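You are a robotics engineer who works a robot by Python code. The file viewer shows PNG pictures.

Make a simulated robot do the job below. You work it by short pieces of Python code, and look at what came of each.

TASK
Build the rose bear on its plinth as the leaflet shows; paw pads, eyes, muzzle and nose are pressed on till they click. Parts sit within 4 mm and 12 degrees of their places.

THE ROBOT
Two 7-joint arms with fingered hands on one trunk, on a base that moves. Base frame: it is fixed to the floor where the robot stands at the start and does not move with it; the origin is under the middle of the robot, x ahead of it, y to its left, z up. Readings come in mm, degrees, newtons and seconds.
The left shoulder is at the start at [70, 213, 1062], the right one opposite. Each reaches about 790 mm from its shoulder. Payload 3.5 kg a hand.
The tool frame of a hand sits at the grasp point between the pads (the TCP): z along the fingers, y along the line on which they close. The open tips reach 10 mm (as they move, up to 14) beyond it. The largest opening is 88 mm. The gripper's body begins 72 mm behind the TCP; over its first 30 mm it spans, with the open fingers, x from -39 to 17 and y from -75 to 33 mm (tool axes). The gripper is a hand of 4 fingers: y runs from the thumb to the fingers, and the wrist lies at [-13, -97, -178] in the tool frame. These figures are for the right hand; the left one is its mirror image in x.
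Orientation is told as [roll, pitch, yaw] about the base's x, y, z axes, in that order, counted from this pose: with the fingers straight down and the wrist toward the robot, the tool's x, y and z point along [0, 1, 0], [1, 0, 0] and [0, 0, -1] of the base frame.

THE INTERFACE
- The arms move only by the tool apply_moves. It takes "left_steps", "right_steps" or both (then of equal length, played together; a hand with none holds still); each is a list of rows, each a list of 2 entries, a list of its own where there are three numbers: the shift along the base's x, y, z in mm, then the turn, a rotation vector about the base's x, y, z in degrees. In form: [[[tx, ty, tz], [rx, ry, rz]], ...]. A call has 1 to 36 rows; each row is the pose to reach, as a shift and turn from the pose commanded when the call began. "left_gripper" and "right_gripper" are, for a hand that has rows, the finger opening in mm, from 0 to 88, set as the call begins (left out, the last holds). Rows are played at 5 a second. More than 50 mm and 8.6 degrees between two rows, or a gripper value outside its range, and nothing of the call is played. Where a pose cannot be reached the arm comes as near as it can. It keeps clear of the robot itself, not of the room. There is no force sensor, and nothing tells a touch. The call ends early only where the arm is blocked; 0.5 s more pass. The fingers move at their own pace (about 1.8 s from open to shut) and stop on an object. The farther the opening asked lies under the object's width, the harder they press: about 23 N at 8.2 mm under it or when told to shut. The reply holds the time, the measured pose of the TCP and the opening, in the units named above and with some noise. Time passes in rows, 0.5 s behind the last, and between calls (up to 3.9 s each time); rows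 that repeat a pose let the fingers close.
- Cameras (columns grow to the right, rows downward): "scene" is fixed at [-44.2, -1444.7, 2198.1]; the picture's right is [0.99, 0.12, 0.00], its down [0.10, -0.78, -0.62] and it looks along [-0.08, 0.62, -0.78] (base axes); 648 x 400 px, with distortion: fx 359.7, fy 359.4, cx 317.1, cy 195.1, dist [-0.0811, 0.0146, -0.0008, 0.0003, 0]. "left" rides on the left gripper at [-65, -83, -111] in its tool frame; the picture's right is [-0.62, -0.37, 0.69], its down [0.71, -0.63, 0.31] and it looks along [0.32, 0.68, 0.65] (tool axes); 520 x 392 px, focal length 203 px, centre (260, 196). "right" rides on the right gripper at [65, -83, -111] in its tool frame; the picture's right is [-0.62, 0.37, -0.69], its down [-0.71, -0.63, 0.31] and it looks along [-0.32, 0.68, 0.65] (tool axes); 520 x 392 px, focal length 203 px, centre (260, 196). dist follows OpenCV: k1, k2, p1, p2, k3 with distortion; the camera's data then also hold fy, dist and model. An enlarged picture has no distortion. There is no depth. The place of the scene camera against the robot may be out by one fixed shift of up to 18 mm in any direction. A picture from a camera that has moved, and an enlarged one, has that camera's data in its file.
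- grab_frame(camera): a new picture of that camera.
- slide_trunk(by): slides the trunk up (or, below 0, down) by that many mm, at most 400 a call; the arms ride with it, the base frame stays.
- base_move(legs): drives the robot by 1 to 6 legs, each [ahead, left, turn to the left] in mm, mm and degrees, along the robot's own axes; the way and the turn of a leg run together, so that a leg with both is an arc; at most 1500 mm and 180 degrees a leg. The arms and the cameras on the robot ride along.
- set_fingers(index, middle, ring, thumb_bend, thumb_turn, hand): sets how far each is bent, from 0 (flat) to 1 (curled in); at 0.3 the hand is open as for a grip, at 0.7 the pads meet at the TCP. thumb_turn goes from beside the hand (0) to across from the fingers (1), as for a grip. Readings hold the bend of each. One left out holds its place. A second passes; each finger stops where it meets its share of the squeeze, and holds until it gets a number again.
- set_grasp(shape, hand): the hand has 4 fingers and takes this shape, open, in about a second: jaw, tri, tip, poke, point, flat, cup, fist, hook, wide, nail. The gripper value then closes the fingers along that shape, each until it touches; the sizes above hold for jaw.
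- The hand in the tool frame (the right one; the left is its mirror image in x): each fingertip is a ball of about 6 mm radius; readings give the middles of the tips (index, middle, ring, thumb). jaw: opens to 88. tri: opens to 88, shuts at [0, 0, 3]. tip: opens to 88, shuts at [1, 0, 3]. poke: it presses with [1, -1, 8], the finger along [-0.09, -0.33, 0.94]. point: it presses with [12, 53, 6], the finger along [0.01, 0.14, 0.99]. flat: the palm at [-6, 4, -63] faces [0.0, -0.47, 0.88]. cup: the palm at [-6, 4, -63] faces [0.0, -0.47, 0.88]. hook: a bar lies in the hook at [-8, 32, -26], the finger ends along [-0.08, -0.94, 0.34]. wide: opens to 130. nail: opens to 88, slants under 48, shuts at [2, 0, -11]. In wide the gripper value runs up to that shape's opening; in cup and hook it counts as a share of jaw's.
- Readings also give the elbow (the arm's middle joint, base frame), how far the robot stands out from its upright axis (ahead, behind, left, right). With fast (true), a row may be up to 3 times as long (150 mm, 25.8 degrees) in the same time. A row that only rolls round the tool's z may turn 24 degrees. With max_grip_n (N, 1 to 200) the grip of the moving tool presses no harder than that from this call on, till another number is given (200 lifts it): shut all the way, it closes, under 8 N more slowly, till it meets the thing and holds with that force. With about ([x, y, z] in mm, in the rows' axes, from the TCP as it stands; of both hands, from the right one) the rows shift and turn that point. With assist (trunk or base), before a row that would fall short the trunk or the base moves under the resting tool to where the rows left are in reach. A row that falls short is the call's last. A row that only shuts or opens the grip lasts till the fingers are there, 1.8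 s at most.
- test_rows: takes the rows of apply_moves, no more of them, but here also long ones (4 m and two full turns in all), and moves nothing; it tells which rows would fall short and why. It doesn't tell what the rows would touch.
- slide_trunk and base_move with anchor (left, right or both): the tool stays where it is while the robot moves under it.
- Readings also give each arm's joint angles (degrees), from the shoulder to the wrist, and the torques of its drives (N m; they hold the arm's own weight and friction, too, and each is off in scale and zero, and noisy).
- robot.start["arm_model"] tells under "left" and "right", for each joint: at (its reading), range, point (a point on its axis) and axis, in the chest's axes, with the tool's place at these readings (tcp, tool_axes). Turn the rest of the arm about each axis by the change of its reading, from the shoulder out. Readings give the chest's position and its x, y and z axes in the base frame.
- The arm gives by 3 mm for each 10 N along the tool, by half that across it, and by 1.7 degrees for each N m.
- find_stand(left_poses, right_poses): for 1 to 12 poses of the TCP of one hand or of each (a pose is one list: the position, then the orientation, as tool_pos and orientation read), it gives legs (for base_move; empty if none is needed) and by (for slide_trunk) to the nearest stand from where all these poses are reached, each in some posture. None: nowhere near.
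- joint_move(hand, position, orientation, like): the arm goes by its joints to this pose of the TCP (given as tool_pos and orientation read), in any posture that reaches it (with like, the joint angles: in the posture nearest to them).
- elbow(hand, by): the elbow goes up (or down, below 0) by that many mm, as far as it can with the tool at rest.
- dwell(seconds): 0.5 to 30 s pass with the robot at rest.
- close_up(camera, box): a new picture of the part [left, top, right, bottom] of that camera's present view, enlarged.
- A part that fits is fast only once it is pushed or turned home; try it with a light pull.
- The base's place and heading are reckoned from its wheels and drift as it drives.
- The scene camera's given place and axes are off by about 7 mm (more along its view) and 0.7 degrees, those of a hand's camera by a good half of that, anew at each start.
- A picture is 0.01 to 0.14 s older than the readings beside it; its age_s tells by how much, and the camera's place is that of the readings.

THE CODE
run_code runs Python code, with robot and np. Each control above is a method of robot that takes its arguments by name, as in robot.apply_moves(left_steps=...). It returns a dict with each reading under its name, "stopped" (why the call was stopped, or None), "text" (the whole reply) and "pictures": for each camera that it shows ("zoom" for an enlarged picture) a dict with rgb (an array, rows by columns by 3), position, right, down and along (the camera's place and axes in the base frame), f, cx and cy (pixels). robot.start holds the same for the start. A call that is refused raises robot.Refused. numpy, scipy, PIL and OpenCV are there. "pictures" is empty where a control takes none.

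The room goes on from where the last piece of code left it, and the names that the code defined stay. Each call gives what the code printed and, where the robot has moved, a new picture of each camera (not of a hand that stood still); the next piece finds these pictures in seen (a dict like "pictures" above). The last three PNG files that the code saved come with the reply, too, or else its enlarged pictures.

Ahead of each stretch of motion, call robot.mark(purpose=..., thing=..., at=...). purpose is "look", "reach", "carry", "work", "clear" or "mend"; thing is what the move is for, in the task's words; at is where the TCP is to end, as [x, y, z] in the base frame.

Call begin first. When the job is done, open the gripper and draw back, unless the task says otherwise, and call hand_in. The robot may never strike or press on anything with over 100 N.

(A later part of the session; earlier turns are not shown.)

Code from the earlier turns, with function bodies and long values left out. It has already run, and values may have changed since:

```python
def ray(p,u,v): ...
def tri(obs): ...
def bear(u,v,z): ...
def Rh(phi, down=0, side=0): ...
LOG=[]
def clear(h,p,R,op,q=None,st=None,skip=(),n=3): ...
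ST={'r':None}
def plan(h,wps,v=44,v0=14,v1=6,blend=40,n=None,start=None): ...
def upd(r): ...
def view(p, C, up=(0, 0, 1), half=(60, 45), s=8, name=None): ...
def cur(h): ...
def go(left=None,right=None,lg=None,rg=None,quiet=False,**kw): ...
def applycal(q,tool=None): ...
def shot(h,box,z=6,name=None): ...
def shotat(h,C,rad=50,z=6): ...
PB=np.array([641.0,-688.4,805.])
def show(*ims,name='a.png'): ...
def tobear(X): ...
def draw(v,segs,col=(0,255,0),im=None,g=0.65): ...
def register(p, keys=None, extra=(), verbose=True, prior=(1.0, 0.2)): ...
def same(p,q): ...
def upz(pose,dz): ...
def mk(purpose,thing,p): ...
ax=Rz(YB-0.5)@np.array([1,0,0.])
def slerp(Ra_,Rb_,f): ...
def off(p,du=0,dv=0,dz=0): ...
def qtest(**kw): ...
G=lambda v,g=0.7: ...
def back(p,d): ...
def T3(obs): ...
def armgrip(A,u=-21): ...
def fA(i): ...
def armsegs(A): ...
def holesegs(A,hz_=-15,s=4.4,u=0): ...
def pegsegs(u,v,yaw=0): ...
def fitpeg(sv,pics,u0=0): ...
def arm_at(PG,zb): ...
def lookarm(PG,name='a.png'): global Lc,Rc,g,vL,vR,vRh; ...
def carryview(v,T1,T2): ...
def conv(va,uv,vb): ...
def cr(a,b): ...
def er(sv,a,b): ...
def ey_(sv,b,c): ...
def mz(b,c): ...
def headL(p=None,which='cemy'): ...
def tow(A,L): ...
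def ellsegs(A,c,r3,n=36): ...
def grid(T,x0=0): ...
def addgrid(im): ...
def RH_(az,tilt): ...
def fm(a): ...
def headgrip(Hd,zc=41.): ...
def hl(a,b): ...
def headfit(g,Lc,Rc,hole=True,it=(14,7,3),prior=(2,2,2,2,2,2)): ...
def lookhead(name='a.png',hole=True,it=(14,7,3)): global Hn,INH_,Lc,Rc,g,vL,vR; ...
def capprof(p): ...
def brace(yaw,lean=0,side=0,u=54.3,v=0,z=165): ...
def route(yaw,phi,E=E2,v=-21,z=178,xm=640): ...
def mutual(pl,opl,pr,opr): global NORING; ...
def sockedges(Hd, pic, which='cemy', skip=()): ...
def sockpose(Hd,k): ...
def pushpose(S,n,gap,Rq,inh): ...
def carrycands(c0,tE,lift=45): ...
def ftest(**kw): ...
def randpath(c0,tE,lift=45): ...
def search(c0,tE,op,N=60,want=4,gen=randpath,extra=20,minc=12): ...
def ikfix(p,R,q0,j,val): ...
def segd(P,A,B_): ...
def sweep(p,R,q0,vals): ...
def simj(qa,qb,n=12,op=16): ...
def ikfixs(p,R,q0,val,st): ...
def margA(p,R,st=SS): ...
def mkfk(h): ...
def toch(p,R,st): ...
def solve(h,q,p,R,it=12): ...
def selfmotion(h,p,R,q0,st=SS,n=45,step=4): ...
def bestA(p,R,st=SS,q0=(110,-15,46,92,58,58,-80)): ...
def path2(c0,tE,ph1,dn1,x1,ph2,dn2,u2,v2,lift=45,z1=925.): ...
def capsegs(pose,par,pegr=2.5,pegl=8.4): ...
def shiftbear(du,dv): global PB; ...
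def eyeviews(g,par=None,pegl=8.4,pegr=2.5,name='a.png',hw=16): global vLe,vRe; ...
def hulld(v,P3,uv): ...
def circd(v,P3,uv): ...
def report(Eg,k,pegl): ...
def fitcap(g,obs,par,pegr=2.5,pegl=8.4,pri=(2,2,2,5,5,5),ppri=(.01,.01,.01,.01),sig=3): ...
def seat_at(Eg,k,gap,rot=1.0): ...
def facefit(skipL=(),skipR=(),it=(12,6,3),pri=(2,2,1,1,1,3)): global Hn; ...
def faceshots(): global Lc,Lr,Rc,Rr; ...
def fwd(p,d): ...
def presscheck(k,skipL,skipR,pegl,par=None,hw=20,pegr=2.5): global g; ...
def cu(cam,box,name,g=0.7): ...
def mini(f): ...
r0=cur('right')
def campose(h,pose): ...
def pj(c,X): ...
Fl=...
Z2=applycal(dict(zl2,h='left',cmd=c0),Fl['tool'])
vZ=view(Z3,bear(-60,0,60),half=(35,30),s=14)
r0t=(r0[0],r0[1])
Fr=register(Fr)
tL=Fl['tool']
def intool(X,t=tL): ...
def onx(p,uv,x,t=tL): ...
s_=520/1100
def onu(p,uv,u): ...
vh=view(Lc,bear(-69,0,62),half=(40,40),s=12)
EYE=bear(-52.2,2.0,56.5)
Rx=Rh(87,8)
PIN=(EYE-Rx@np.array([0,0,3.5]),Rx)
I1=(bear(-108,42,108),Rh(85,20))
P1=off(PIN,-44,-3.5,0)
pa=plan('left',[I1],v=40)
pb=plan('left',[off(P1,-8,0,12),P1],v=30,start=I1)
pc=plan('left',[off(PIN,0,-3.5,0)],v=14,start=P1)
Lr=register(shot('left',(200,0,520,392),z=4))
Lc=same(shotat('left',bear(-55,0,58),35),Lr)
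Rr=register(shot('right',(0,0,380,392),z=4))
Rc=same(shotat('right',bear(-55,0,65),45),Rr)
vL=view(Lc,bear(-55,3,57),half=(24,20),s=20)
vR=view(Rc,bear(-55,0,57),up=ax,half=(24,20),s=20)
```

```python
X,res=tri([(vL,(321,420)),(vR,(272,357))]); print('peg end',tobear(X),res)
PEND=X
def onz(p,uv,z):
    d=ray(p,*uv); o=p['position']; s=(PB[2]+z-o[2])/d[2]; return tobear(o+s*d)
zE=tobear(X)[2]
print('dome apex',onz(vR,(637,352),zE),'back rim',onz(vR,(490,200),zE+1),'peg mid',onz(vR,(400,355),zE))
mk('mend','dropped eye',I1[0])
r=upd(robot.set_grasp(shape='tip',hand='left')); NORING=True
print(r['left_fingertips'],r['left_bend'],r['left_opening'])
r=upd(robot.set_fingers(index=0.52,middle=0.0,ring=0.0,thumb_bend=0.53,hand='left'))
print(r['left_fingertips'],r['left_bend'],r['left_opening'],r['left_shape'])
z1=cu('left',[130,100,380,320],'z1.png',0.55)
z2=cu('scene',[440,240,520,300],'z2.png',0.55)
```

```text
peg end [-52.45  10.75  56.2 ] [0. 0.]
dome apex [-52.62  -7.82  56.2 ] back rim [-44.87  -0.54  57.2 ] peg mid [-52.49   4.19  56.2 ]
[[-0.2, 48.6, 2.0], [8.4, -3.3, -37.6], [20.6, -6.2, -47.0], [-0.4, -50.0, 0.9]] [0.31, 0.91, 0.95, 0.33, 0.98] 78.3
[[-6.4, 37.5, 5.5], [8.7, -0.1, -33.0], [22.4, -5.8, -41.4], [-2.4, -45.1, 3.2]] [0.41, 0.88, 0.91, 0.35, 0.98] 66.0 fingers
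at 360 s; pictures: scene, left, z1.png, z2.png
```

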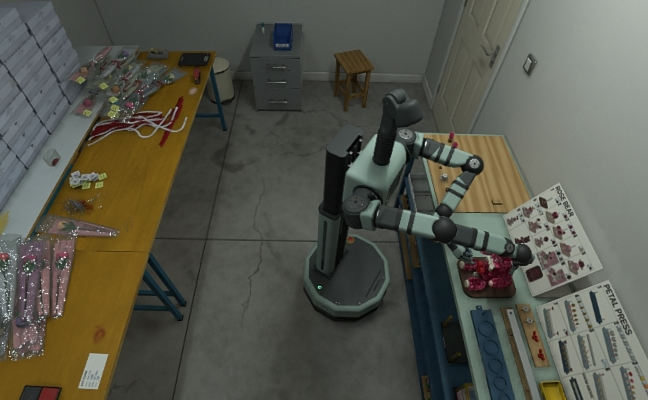

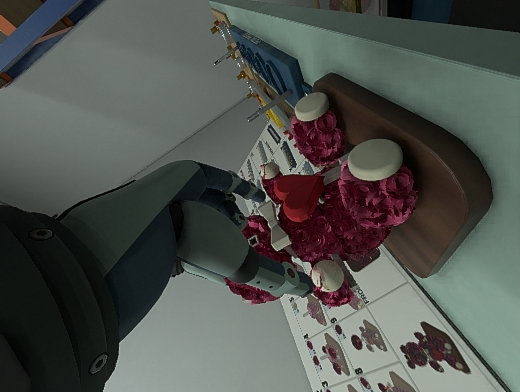

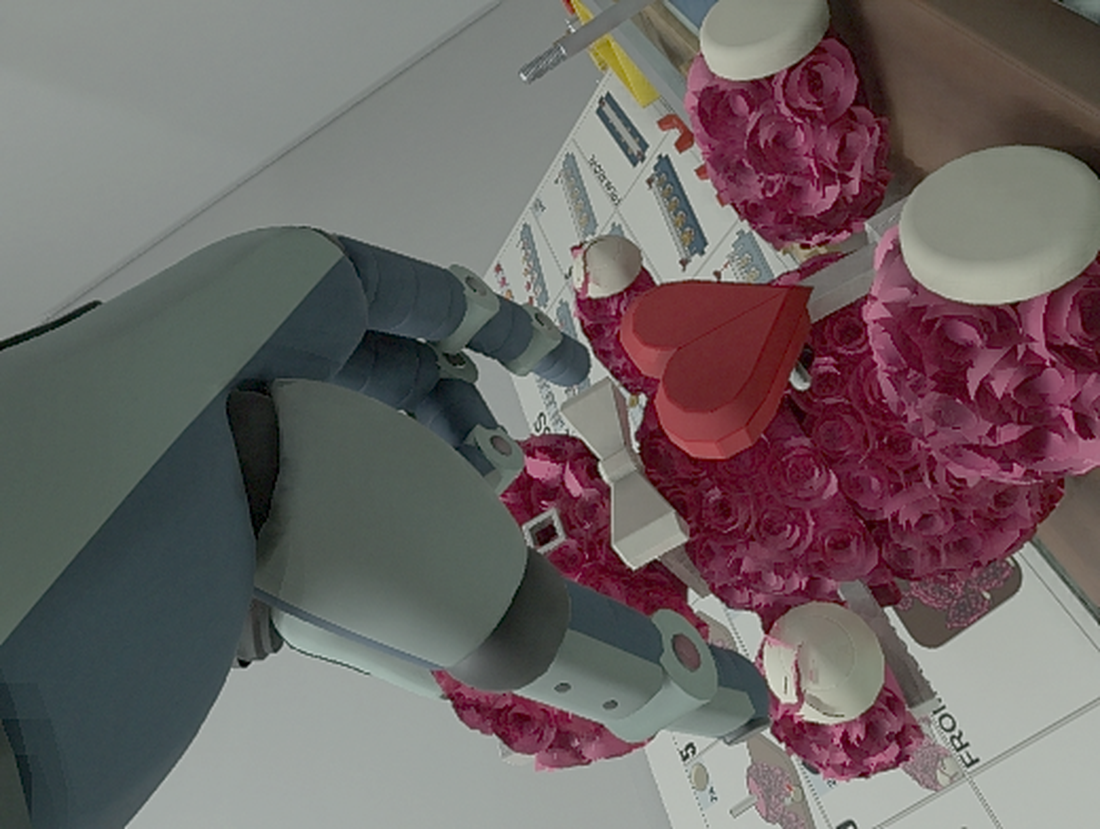

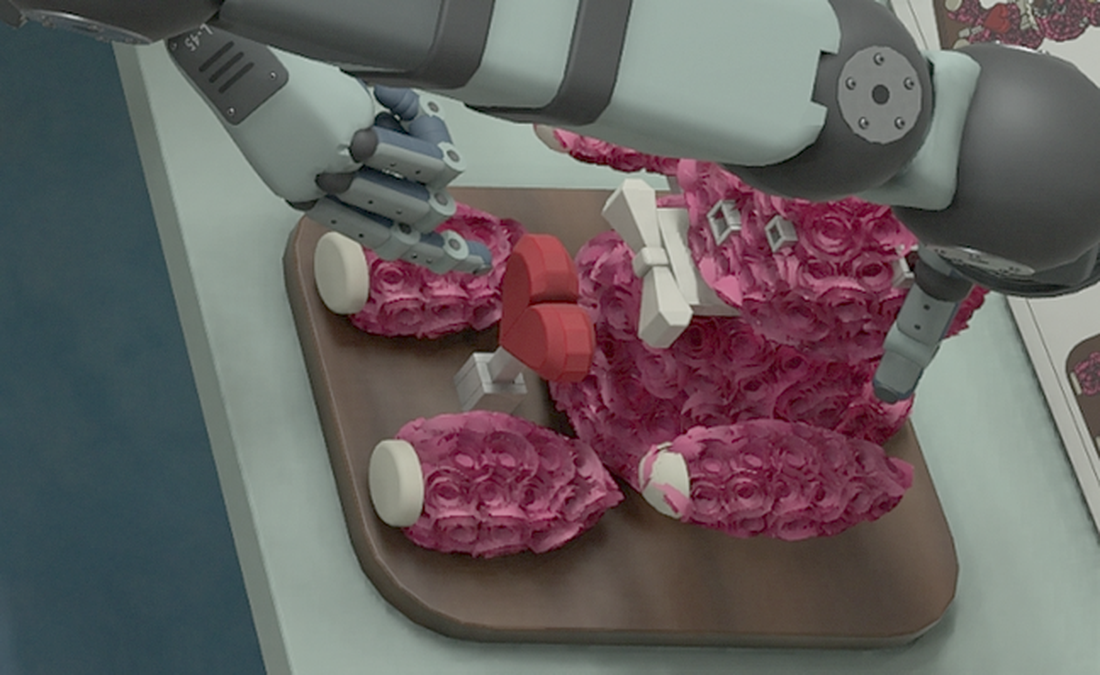

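```python
r=robot.grab_frame(camera='left')
print(r.keys()); print(r['text'][:600])
print(ST['r']['text'])
z1=cu('left',[130,100,380,320],'z1.png',0.55)
z2=cu('scene',[440,240,520,300],'z2.png',0.55)
```

```text
dict_keys(['stopped', 'text', 'taken', 'pictures'])
taken
time_s: 359.6
left_tool_pos: [536.0, -653.0, 905.4]
left_orientation: [69.9, -5.0, -83.4]
left_opening: 66.0
left_shape: fingers
left_bend: [0.41, 0.88, 0.91, 0.35, 0.98]
left_fingertips: [[-6.4, 37.5, 5.5], [8.7, -0.1, -33.0], [22.4, -5.8, -41.4], [-2.4, -45.1, 3.2]]
left_joint angles: [91.7, 12.6, 55.0, 114.6, 0.1, 89.3, -130.9]
left_joint torques: [12.76, 0.02, 5.71, 0.34, -0.65, 0.32, 0.1]
left_elbow: [496.9, -361.2, 1131.6]
right_tool_pos: [688.9, -722.6, 963.5]
right_orientation: [-11.8, 0.1, 45.0]
right_opening: 87.0
right_shape: jaw
right_bend: [0.32, 0.3, 0.3, 0.29, 0.97]
right_fingertips: [[5.2, 45.5, 3.3], [-10.6, 50.5, 3.2], [-22.8, 49.6, -0.3], [-0.3, -50.1, 0.9]]
right_joint angles: [107.6, -4.2, 31.6, 39.0, 2.0, -42.4, -68.5]
right_joint torques: [25.69, 0.79, 1.53, -3.3, -0.69, 0.26, 0.09]
right_elbow: [314.3, -752.7, 1203.3]
trunk travel left (down, up): [-703.0, 137.0]
robot x, y, heading: [62.3, -439.8, -24.5]
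stands out: [735.0, 265.0, 323.0, 271.0]
chest position: [64.9, -444.8, 1139.1]
chest axes: [[0.9093, -0.416, -0.004], [0.416, 0.9094, -0.0001], [0.0037, -0.0016, 1.0]]
at 360 s; pictures: z1.png, z2.png
```

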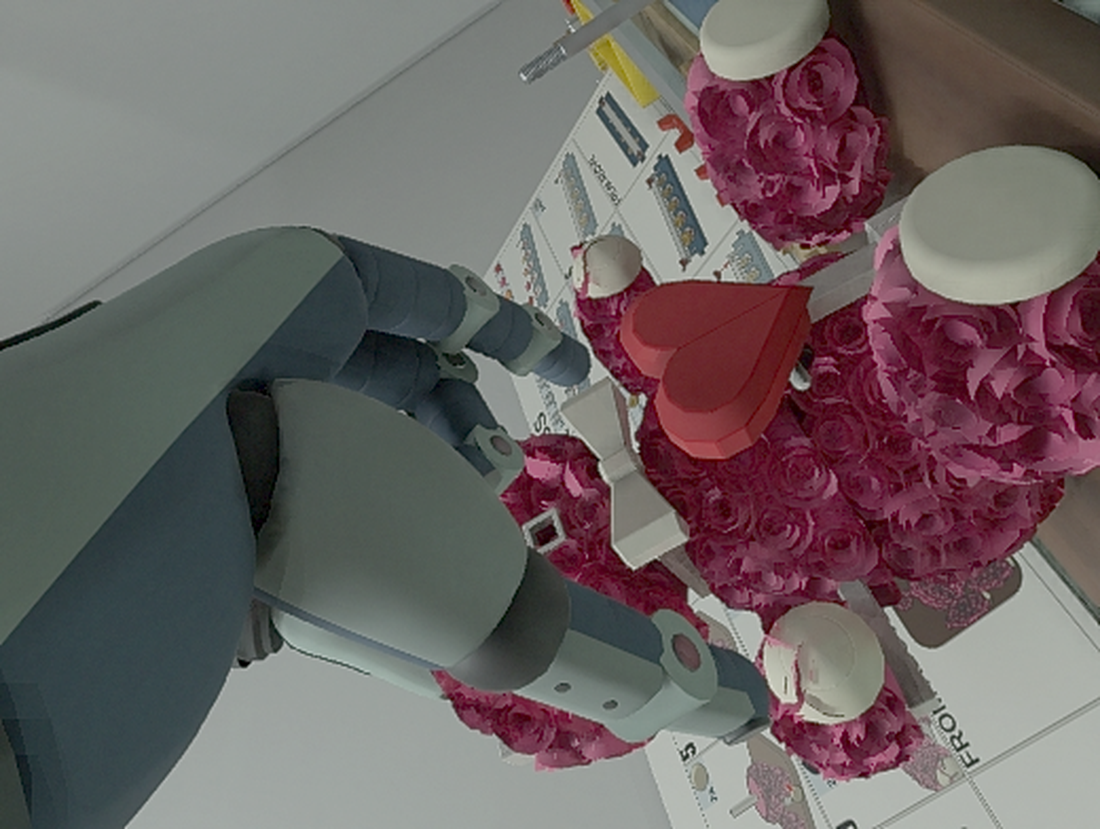

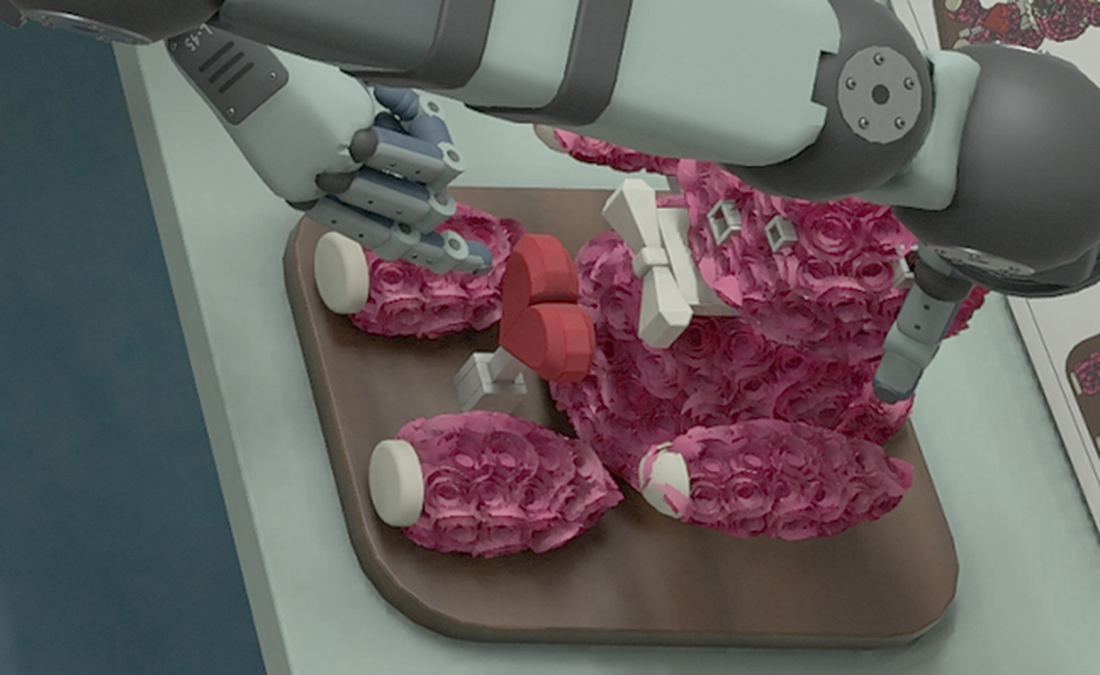

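```python
EYE=bear(-52.5,1.5,56.2)
PIN=(EYE-Rx@np.array([0,0,4.5]),Rx)
I2=off(PIN,-58,4,26)
pa=plan('left',[I2],v=30)
print(len(pa),qtest(left=pa),[clear('left',p_[0],p_[1],80,n=2) for p_ in pa[-2:]])
mk('mend','dropped eye',I2[0])
r=go(left=pa,max_grip_n=12)
print(r['left_fingertips'],r['left_bend'],r['left_opening'],r['left_shape'])
```

```text
5 (True, 'test: every row is in reach') [[(18.8, 'pad1', 18), (19.3, 'pad2', 0)], [(17.8, 'pad1', 18), (18.3, 'pad2', 0)]]
t 361.9 left [ 535.4 -692.7  878.6] [81.9, -3.2, -84.6] err [ 0.39 -2.82 -0.71] [-0.24  0.07 -0.08] open 36.2 q [90, -3, 46, 100, 2, 94, -126] chest 1137.9
[[-5.2, 25.5, 2.5], [7.0, 24.1, -10.8], [23.1, 14.1, -16.5], [-3.8, -25.9, 3.1]] [0.52, 0.62, 0.72, 0.55, 0.98] 36.2 fingers
at 362 s; pictures: scene, left
```

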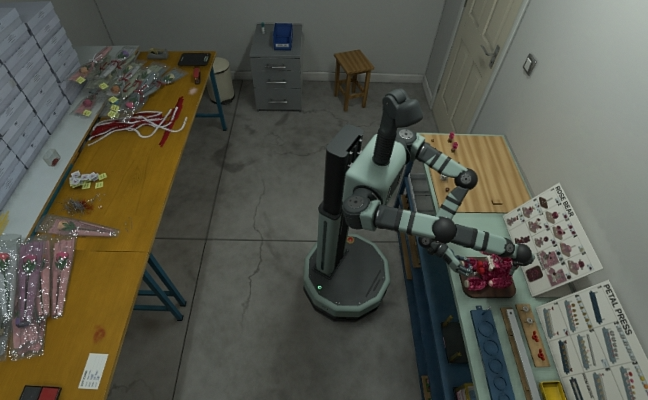

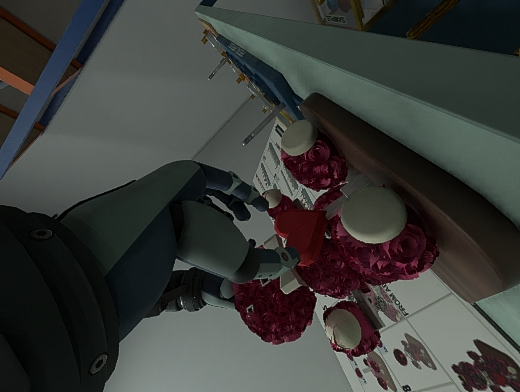

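```python
Rx=Rh(88,7)
TP=np.array([-4.5,0,3.5])
PIN=(EYE-Rx@TP,Rx)
P1=off(PIN,-42,-3,2)
pa=plan('left',[P1],v=12,v0=6,v1=3)
print(len(pa),qtest(left=pa),[clear('left',p_[0],p_[1],36,n=3) for p_ in pa[-1:]])
mk('mend','dropped eye',P1[0])
r=go(left=pa)
print(r['left_fingertips'],r['left_bend'],r['left_opening'],r['left_shape'])
```

```text
4 (True, 'test: every row is in reach') [[(7.9, 'heart', 6), (7.9, 'pad2', 1), (8.0, 'pad1', 19)]]
t 363.2 left [ 552.01 -696.12  859.  ] [83.3, -1.8, -84.5] err [-1.08 -1.06 -0.57] [ 0.21 -0.28  0.21] open 36.7 q [89, -5, 42, 94, 2, 90, -125] chest 1137.9
[[-5.2, 25.5, 2.5], [9.5, 48.7, -7.0], [24.4, 35.8, -10.3], [-3.8, -25.9, 3.1]] [0.52, 0.33, 0.46, 0.52, 0.98] 36.7 fingers
at 363 s; pictures: scene, left
```

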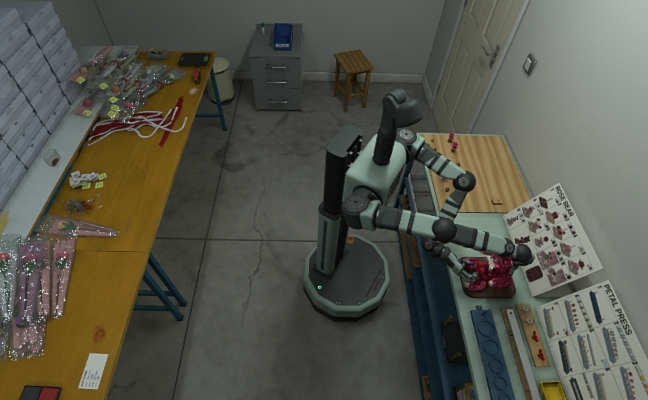

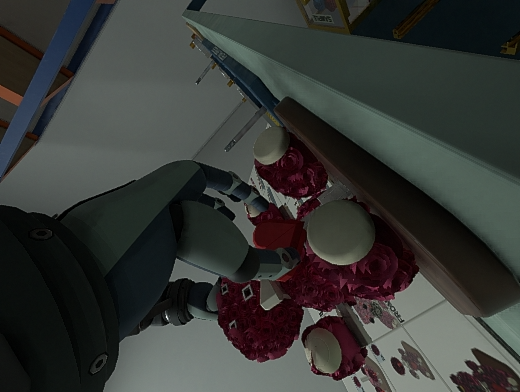

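```python
Lr=register(shot('left',(130,0,520,392),z=4))
Lc=same(shotat('left',bear(-90,0,60),45),Lr)
vL=view(Lc,bear(-92,-2,60),half=(42,32),s=13)
def circ(v,X,r,n=24):
    d=X-v['position']; d/=np.linalg.norm(d); a=np.cross(d,[0,0,1.]); a/=np.linalg.norm(a); b=np.cross(d,a)
    P=[X+r*(np.cos(t)*a+np.sin(t)*b) for t in np.linspace(0,2*np.pi,n+1)]
    return [(P[i],P[i+1]) for i in range(n)]
def tipsw(t,h='left',r=None):
    r=r or ST['r']; return [t[0]+t[1]@np.array(x) for x in r[h+'_fingertips']]
T=tipsw(Lr['tool']); print([np.round(tobear(x),1) for x in T])
show(draw(vL,circ(vL,T[0],6)+circ(vL,T[3],6)),name='a.png')
z2=cu('scene',[445,245,515,295],'z2.png',0.55)
z1=cu('right',[0,120,130,290],'z1.png',0.55)
```

```text
reg left 43 d [-0.19  2.02  0.41  0.08  0.11  0.06] rms 0.08 true-cmd [-0.68  1.15 -0.51] [ 0.28 -0.09  0.22]
[array([-95.9, -25.8,  57.9]), array([-103.4,  -48.5,   74.3]), array([-105. ,  -35.2,   89.1]), array([-95.6,  25.7,  57.7])]
at 363 s; pictures: a.png, z2.png, z1.png
```

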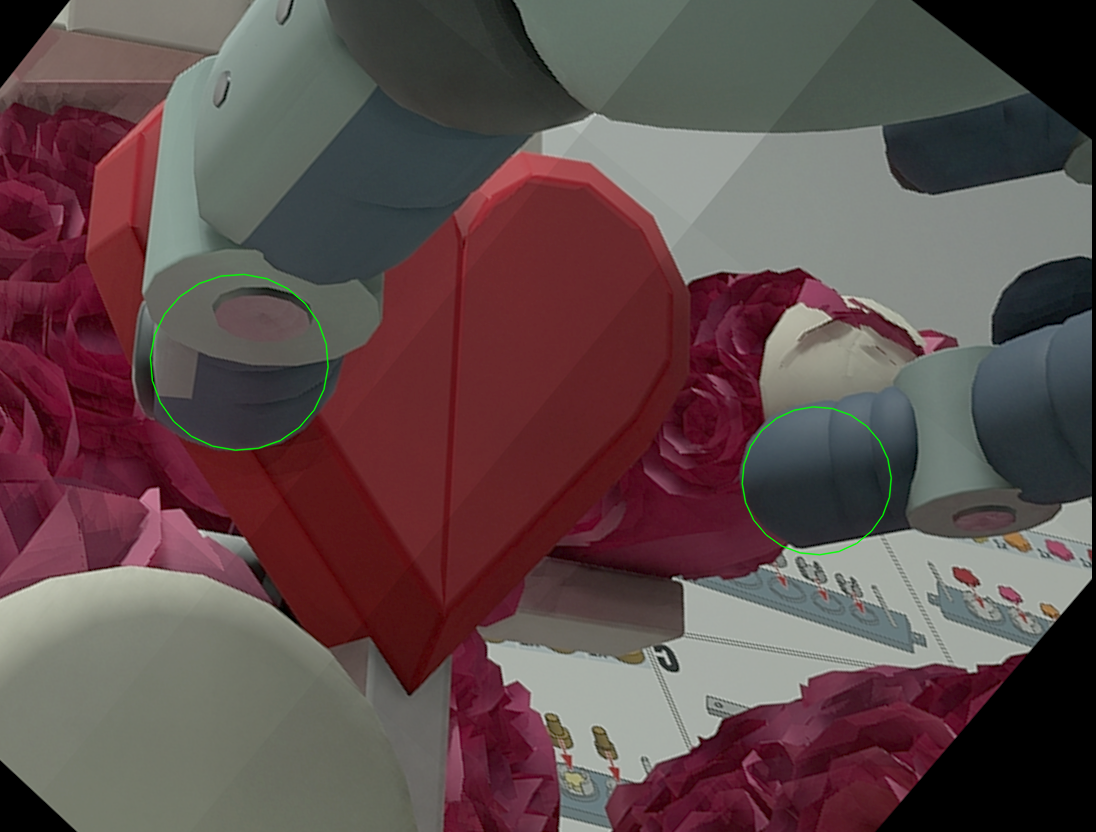

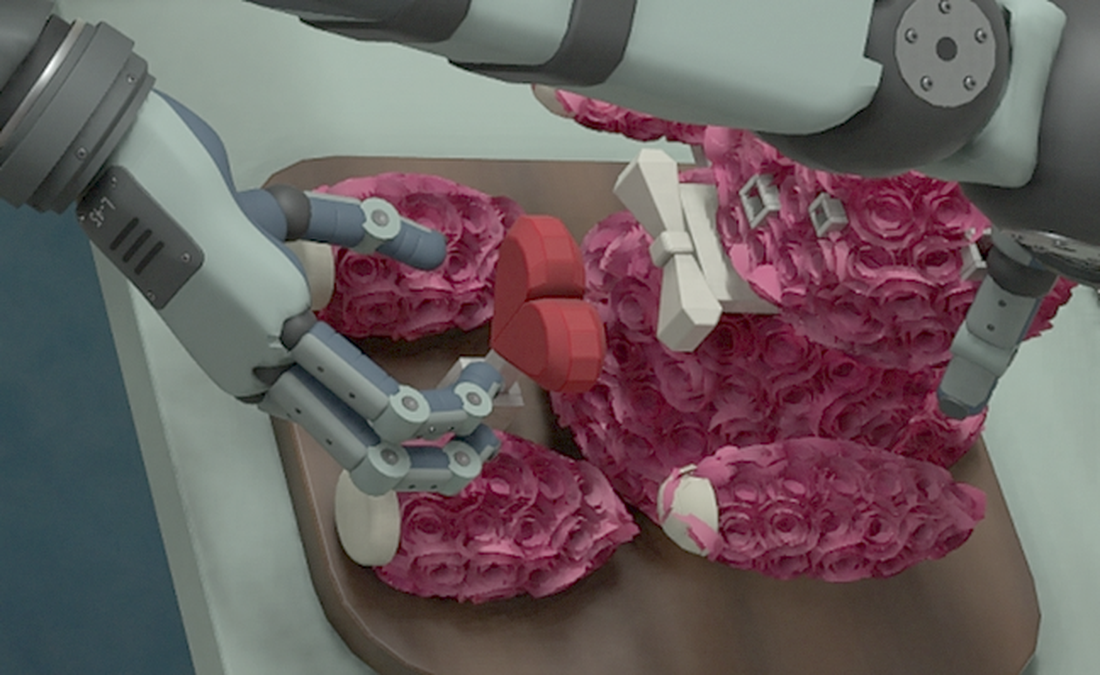

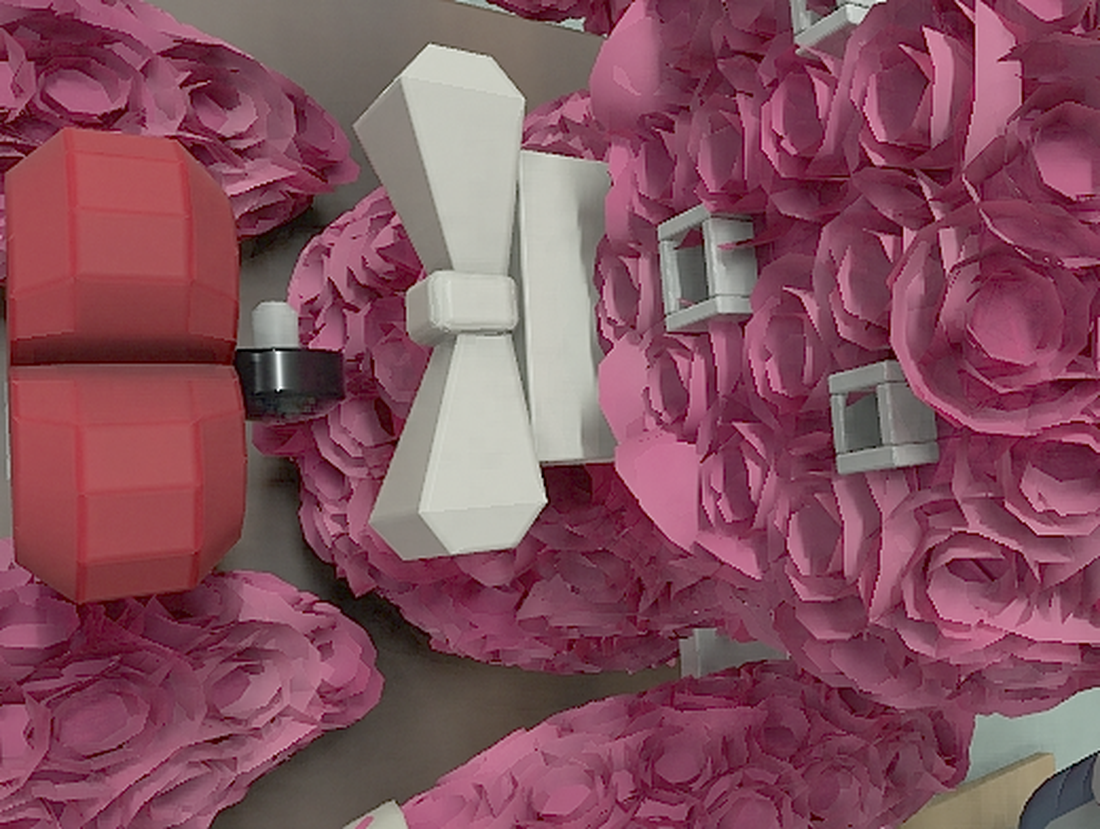

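```python
c1=cur('left')
Tm=(T[0]+T[3])/2; d_=tobear(EYE)-tobear(Tm); print(d_)
pa=[off(c1,2,-0.3,-0.4),off(c1,6,-0.7,-1.0),off(c1,11,-0.9,-1.4),off(c1,17,-0.9,-1.6),off(c1,23,-0.9,-1.6),off(c1,29,-0.9,-1.6),off(c1,35,-0.6,-1.6),off(c1,40,0.4,-1.6),off(c1,d_[0]-0.5,d_[1]-0.2,d_[2]),off(c1,d_[0],d_[1],d_[2])]
print(qtest(left=pa))
mk('mend','dropped eye',pa[-1][0])
r=go(left=pa)
print(r['left_fingertips'],r['left_bend'],r['left_opening'],r['left_shape'])
def pinchlook():
    global Lr,Lc,Rr,Rc,vL,vR,T
    Lr=register(shot('left',(130,0,520,392),z=4))
    Lc=same(shotat('left',bear(-55,0,58),45),Lr)
    Rr=register(shot('right',(0,0,380,392),z=4))
    Rc=same(shotat('right',bear(-55,0,60),45),Rr)
    vL=view(Lc,bear(-55,0,58),half=(36,26),s=14)
    vR=view(Rc,bear(-55,0,57),up=ax,half=(38,20),s=14)
    T=tipsw(Lr['tool']); print([np.round(tobear(x),1) for x in T])
    show(draw(vL,circ(vL,T[0],6)+circ(vL,T[3],6)),name='a.png')
    show(draw(vR,circ(vR,T[0],6)+circ(vR,T[3],6)),name='b.png')
pinchlook()
z2=cu('scene',[445,245,515,295],'z2.png',0.55)
```

```text
[43.26  1.56 -1.58]
(True, 'test: every row is in reach')
t 365.7 left [ 595.29 -690.73  858.9 ] [83.1, -1.8, -84.7] err [-0.74 -1.22  0.9 ] [ 0.19 -0.09  0.  ] open 36.4 q [91, -3, 38, 90, 1, 84, -122] chest 1137.9
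[[-5.2, 25.5, 2.5], [8.9, 67.1, -6.0], [25.4, 59.0, -10.3], [-3.8, -25.9, 3.1]] [0.52, 0.19, 0.23, 0.55, 0.98] 36.4 fingers
reg left 43 d [-0.12  1.81 -0.39  0.11  0.06  0.23] rms 0.09 true-cmd [-0.81  1.26  0.15] [ 0.26 -0.06  0.29]
reg right 348 d [-0.07  1.8  -0.61  0.03  0.06  0.21] rms 0.06 true-cmd [-3.05  1.57 -0.96] [0.13 0.22 0.16]
[array([-52.8, -24.1,  57. ]), array([-59.1, -65.3,  73.2]), array([-61.5, -56.7,  89.9]), array([-52.5,  27.3,  56.7])]
at 366 s; pictures: scene, left, a.png, b.png, z2.png
```

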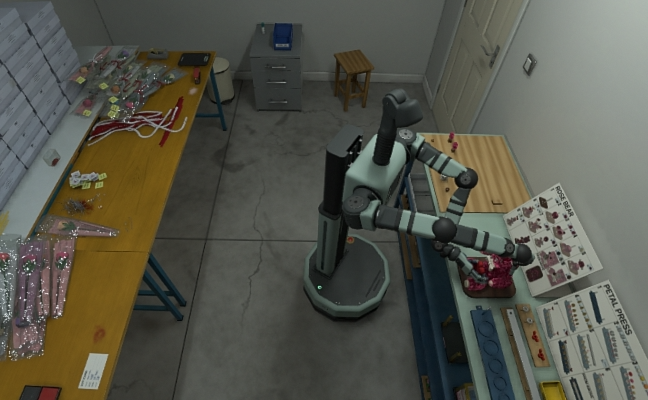

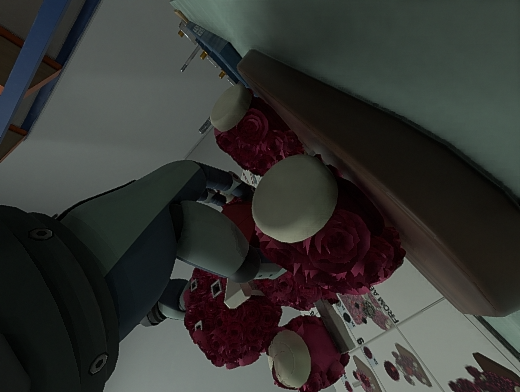

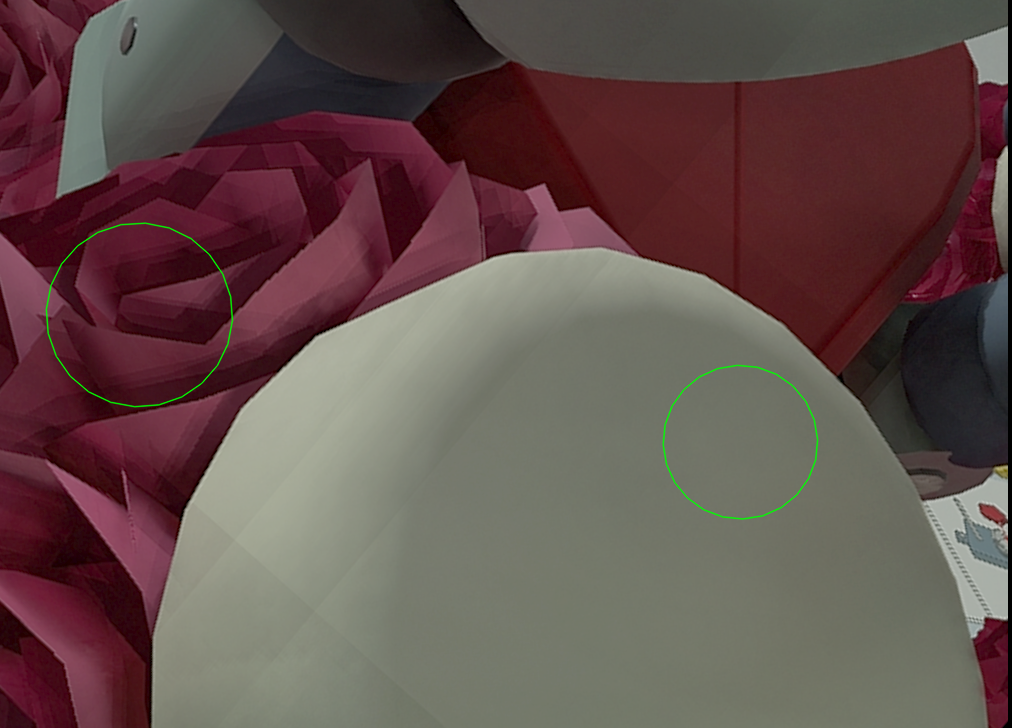

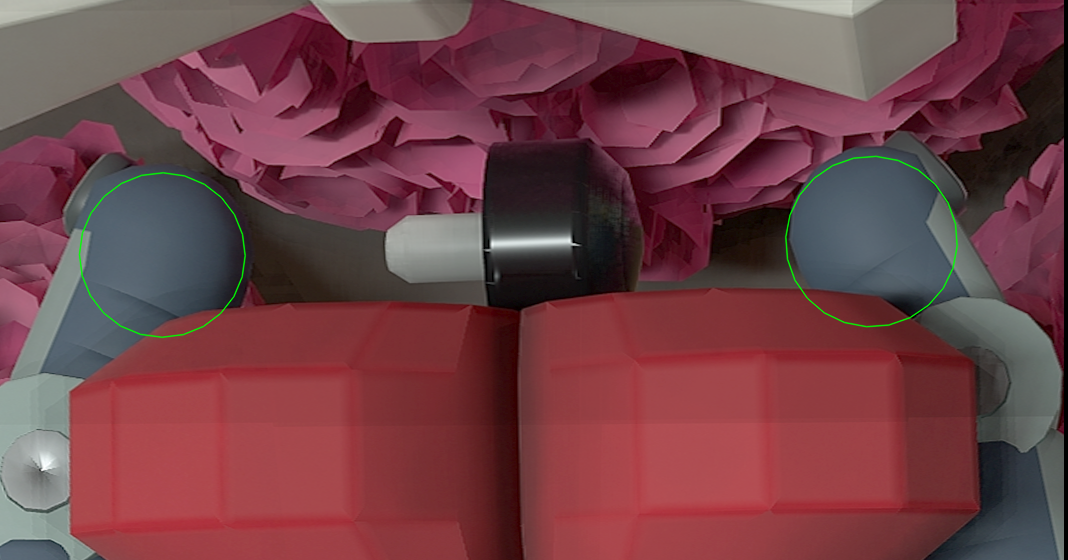

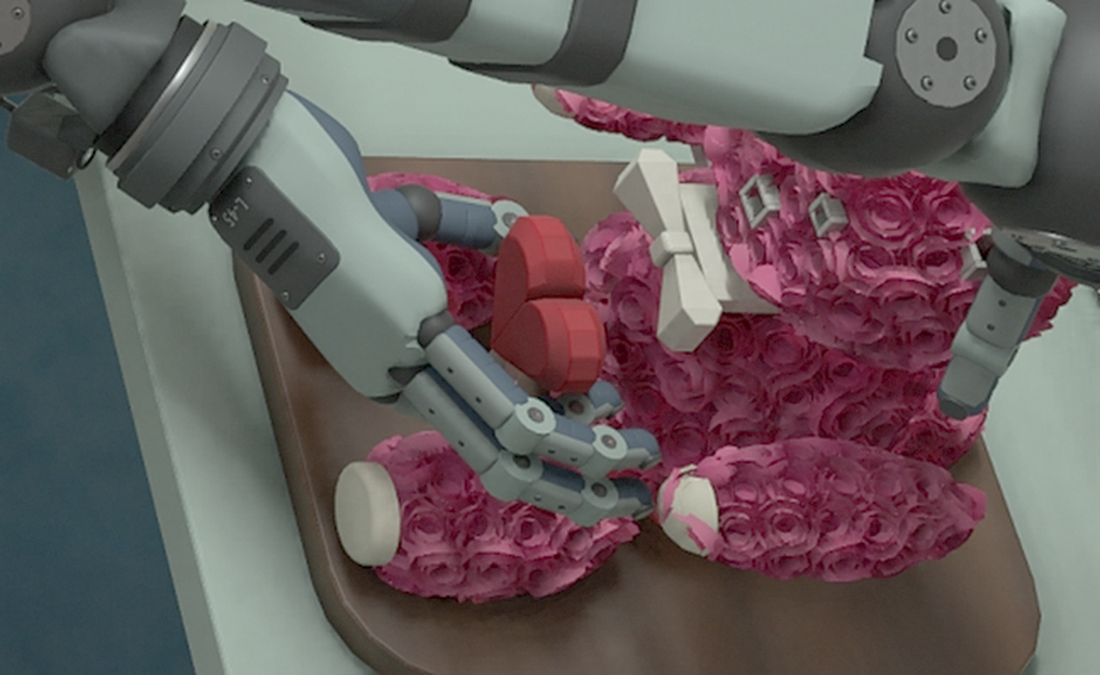

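```python
mk('mend','dropped eye',cur('left')[0])
r=upd(robot.set_fingers(index=0.585,thumb_bend=0.595,hand='left'))
print(r['left_fingertips'],r['left_bend'],r['left_opening'],r['left_shape'])
pinchlook()
```

```text
[[-4.8, 19.5, 2.3], [9.1, 75.4, -6.9], [26.2, 67.6, -10.5], [-5.3, -18.6, 2.9]] [0.58, 0.12, 0.16, 0.59, 0.97] 23.8 fingers
reg left 44 d [-0.23  1.94 -0.44  0.12  0.05  0.23] rms 0.09 true-cmd [-1.07  1.46  0.21] [ 0.28 -0.07  0.29]
reg right 348 d [-0.09  1.77 -0.63  0.03  0.06  0.21] rms 0.06 true-cmd [-3.03  1.54 -1.03] [0.14 0.22 0.16]
[array([-53.2, -17.9,  57.3]), array([-60.2, -73.4,  73.8]), array([-61.8, -65. ,  91. ]), array([-53. ,  20.2,  55.6])]
at 367 s; pictures: scene, left, a.png, b.png
```

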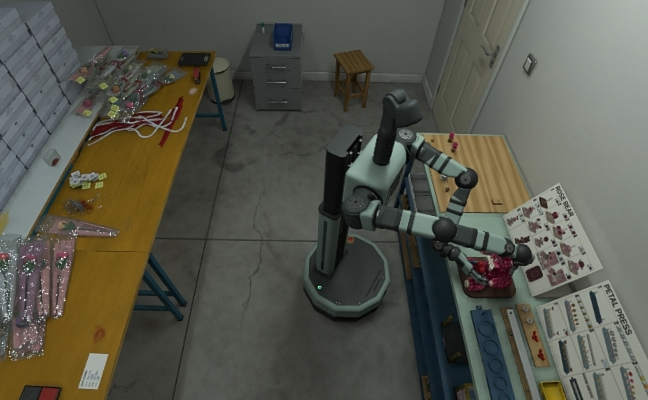

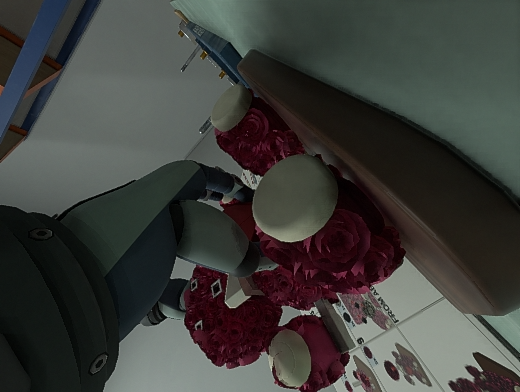

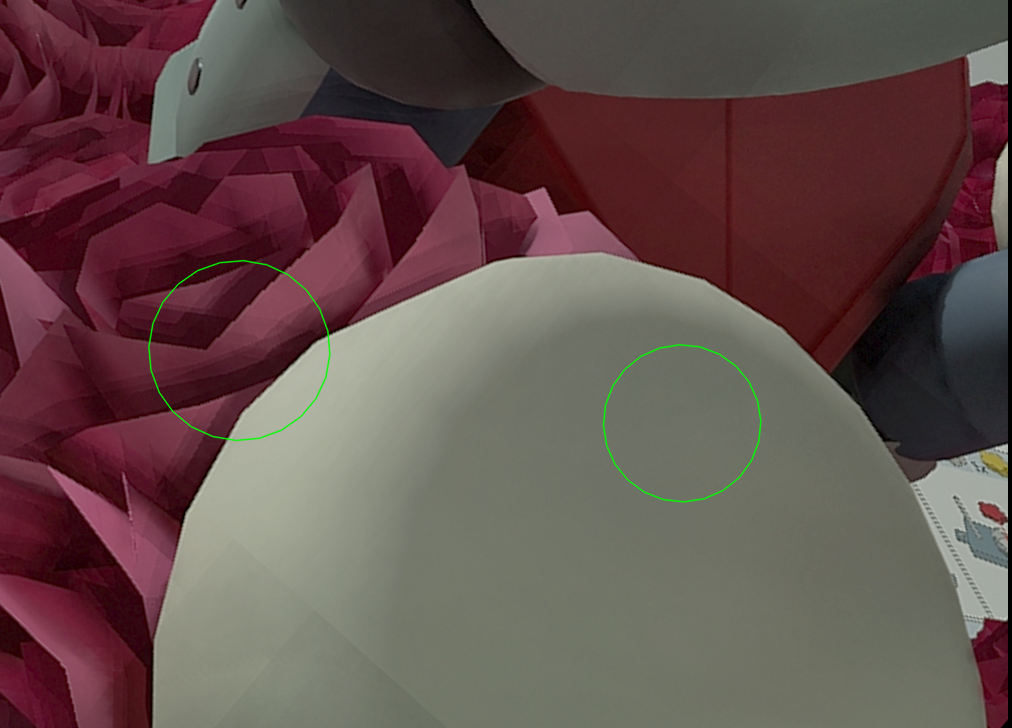

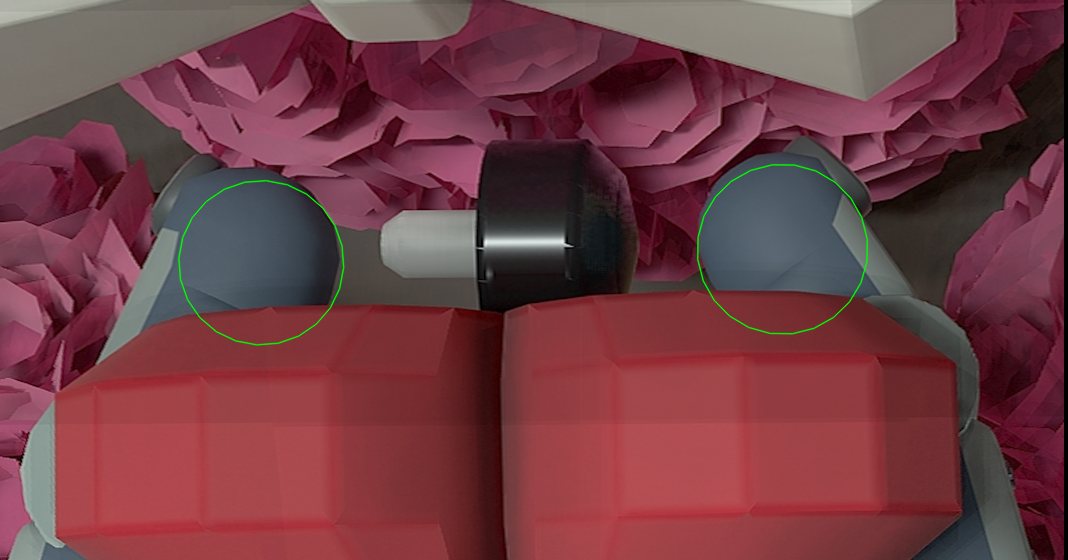

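```python
v1_=view(Lc,bear(-68,-22,58),half=(20,16),s=26)
show(G(v1_,0.4),name='a.png')
z2=cu('scene',[468,258,492,278],'z2.png',0.55)
Rc2=same(shot('right',(0,150,90,270),z=6),Rr)
v2_=view(Rc2,bear(-62,-20,60),up=ax,half=(26,20),s=20)
show(G(v2_,0.5),name='b.png')
for uv in [(915,365),(783,238),(258,250),(380,243),(636,243)]: print(uv,np.round(onz(vR,uv,63.5 if uv==(915,365) else 56.3),1))
```

```text
(915, 365) [-62.4 -27.1  63.5]
(783, 238) [-52.3 -17.9  56.3]
(258, 250) [-52.2  20.3  56.3]
(380, 243) [-51.9  11.2  56.3]
(636, 243) [-52.4  -7.4  56.3]
at 367 s; pictures: a.png, z2.png, b.png
```

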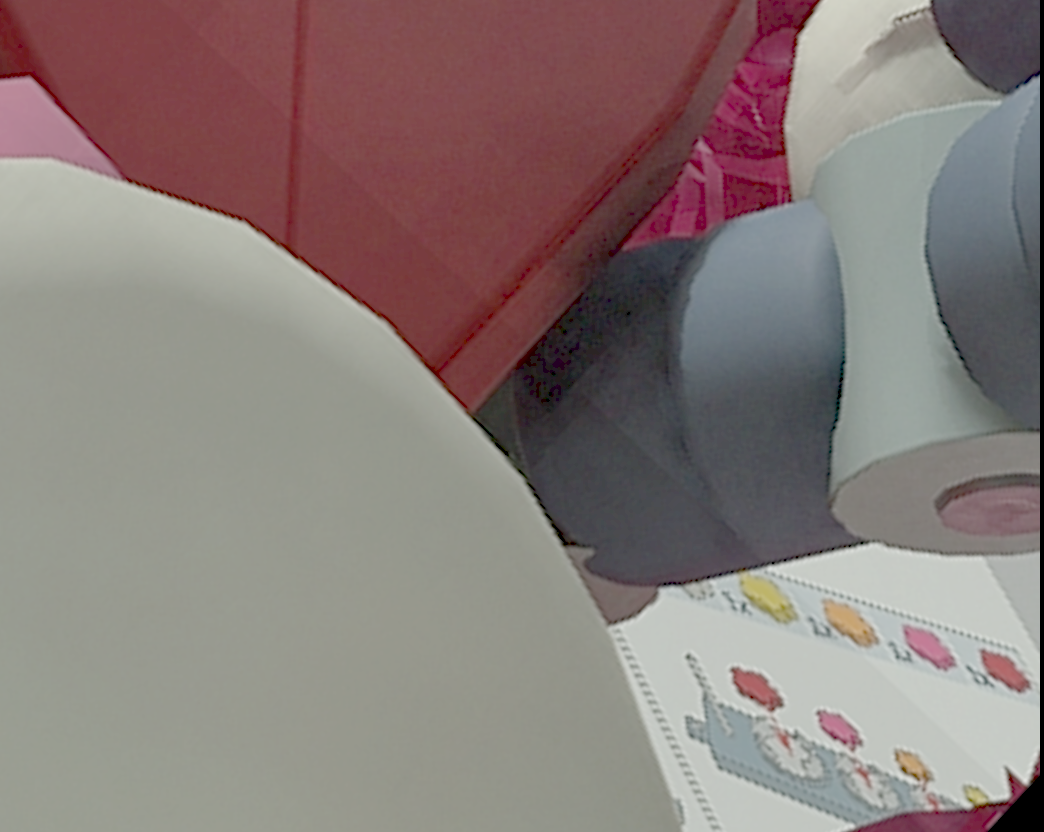

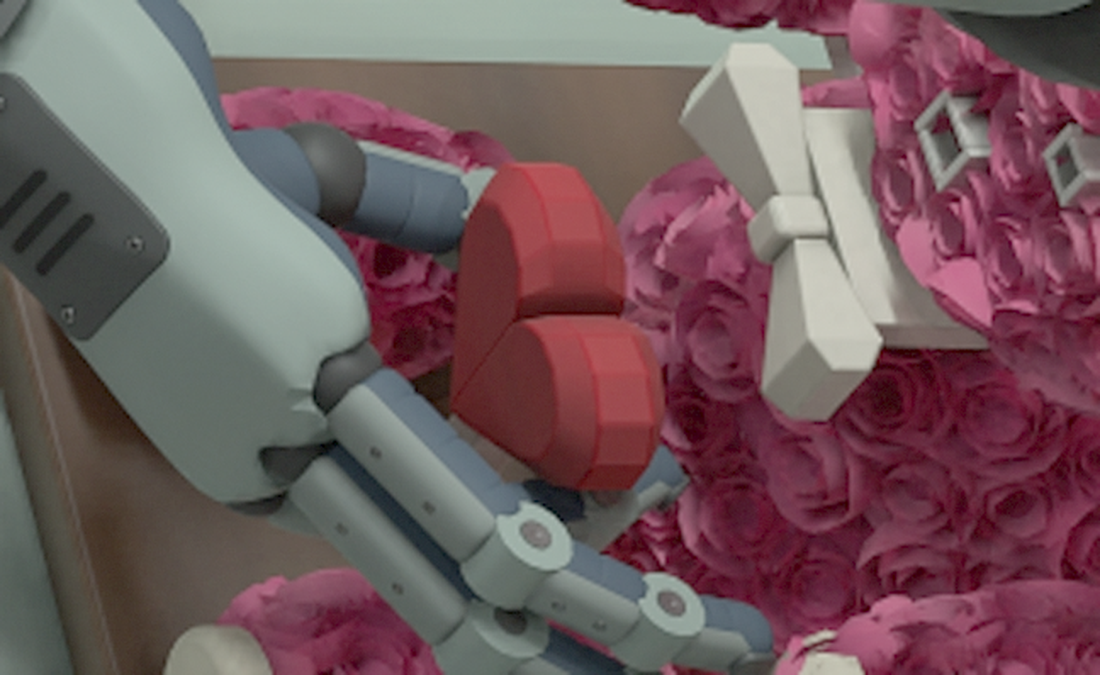

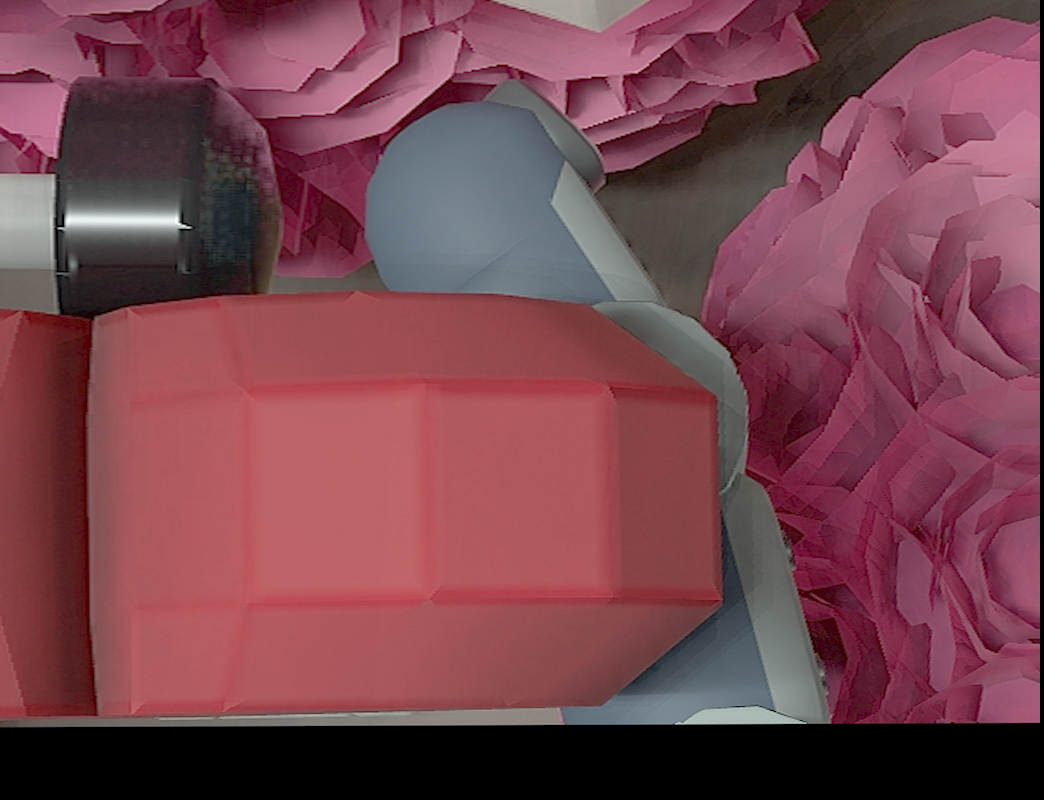

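```python
c1=cur('left')
mk('mend','dropped eye',off(c1,0.1,0.3,-1.3)[0])
r=go(left=[off(c1,0.1,0.3,-1.3)],max_grip_n=8)
r=upd(robot.set_fingers(index=0.66,thumb_bend=0.65,hand='left'))
print(r['left_fingertips'],r['left_bend'],r['left_opening'],r['left_shape'])
pinchlook()
```

```text
t 367.7 left [ 594.98 -689.83  857.6 ] [83.2, -1.8, -84.7] err [-1.11 -0.63  0.9 ] [ 0.2  -0.19  0.  ] open 23.5 q [91, -3, 38, 90, 1, 84, -122] chest 1137.9
[[-6.4, 16.8, 4.3], [8.5, 86.5, -14.7], [26.9, 77.1, -16.1], [-5.4, -12.0, 4.0]] [0.6, 0.02, 0.06, 0.68, 0.97] 13.6 fingers
reg left 44 d [-0.63  1.98 -0.19  0.11  0.04  0.16] rms 0.09 true-cmd [-1.8   1.59  0.43] [ 0.26 -0.04  0.27]
reg right 348 d [-0.1   1.8  -0.59 -0.01  0.09  0.21] rms 0.06 true-cmd [-3.11  1.57 -0.9 ] [0.13 0.21 0.16]
[array([-52.1, -14.7,  54.3]), array([-68.5, -84. ,  73.5]), array([-67.8, -74. ,  91.6]), array([-52.5,  14.1,  54.4])]
at 369 s; pictures: scene, left, a.png, b.png
```

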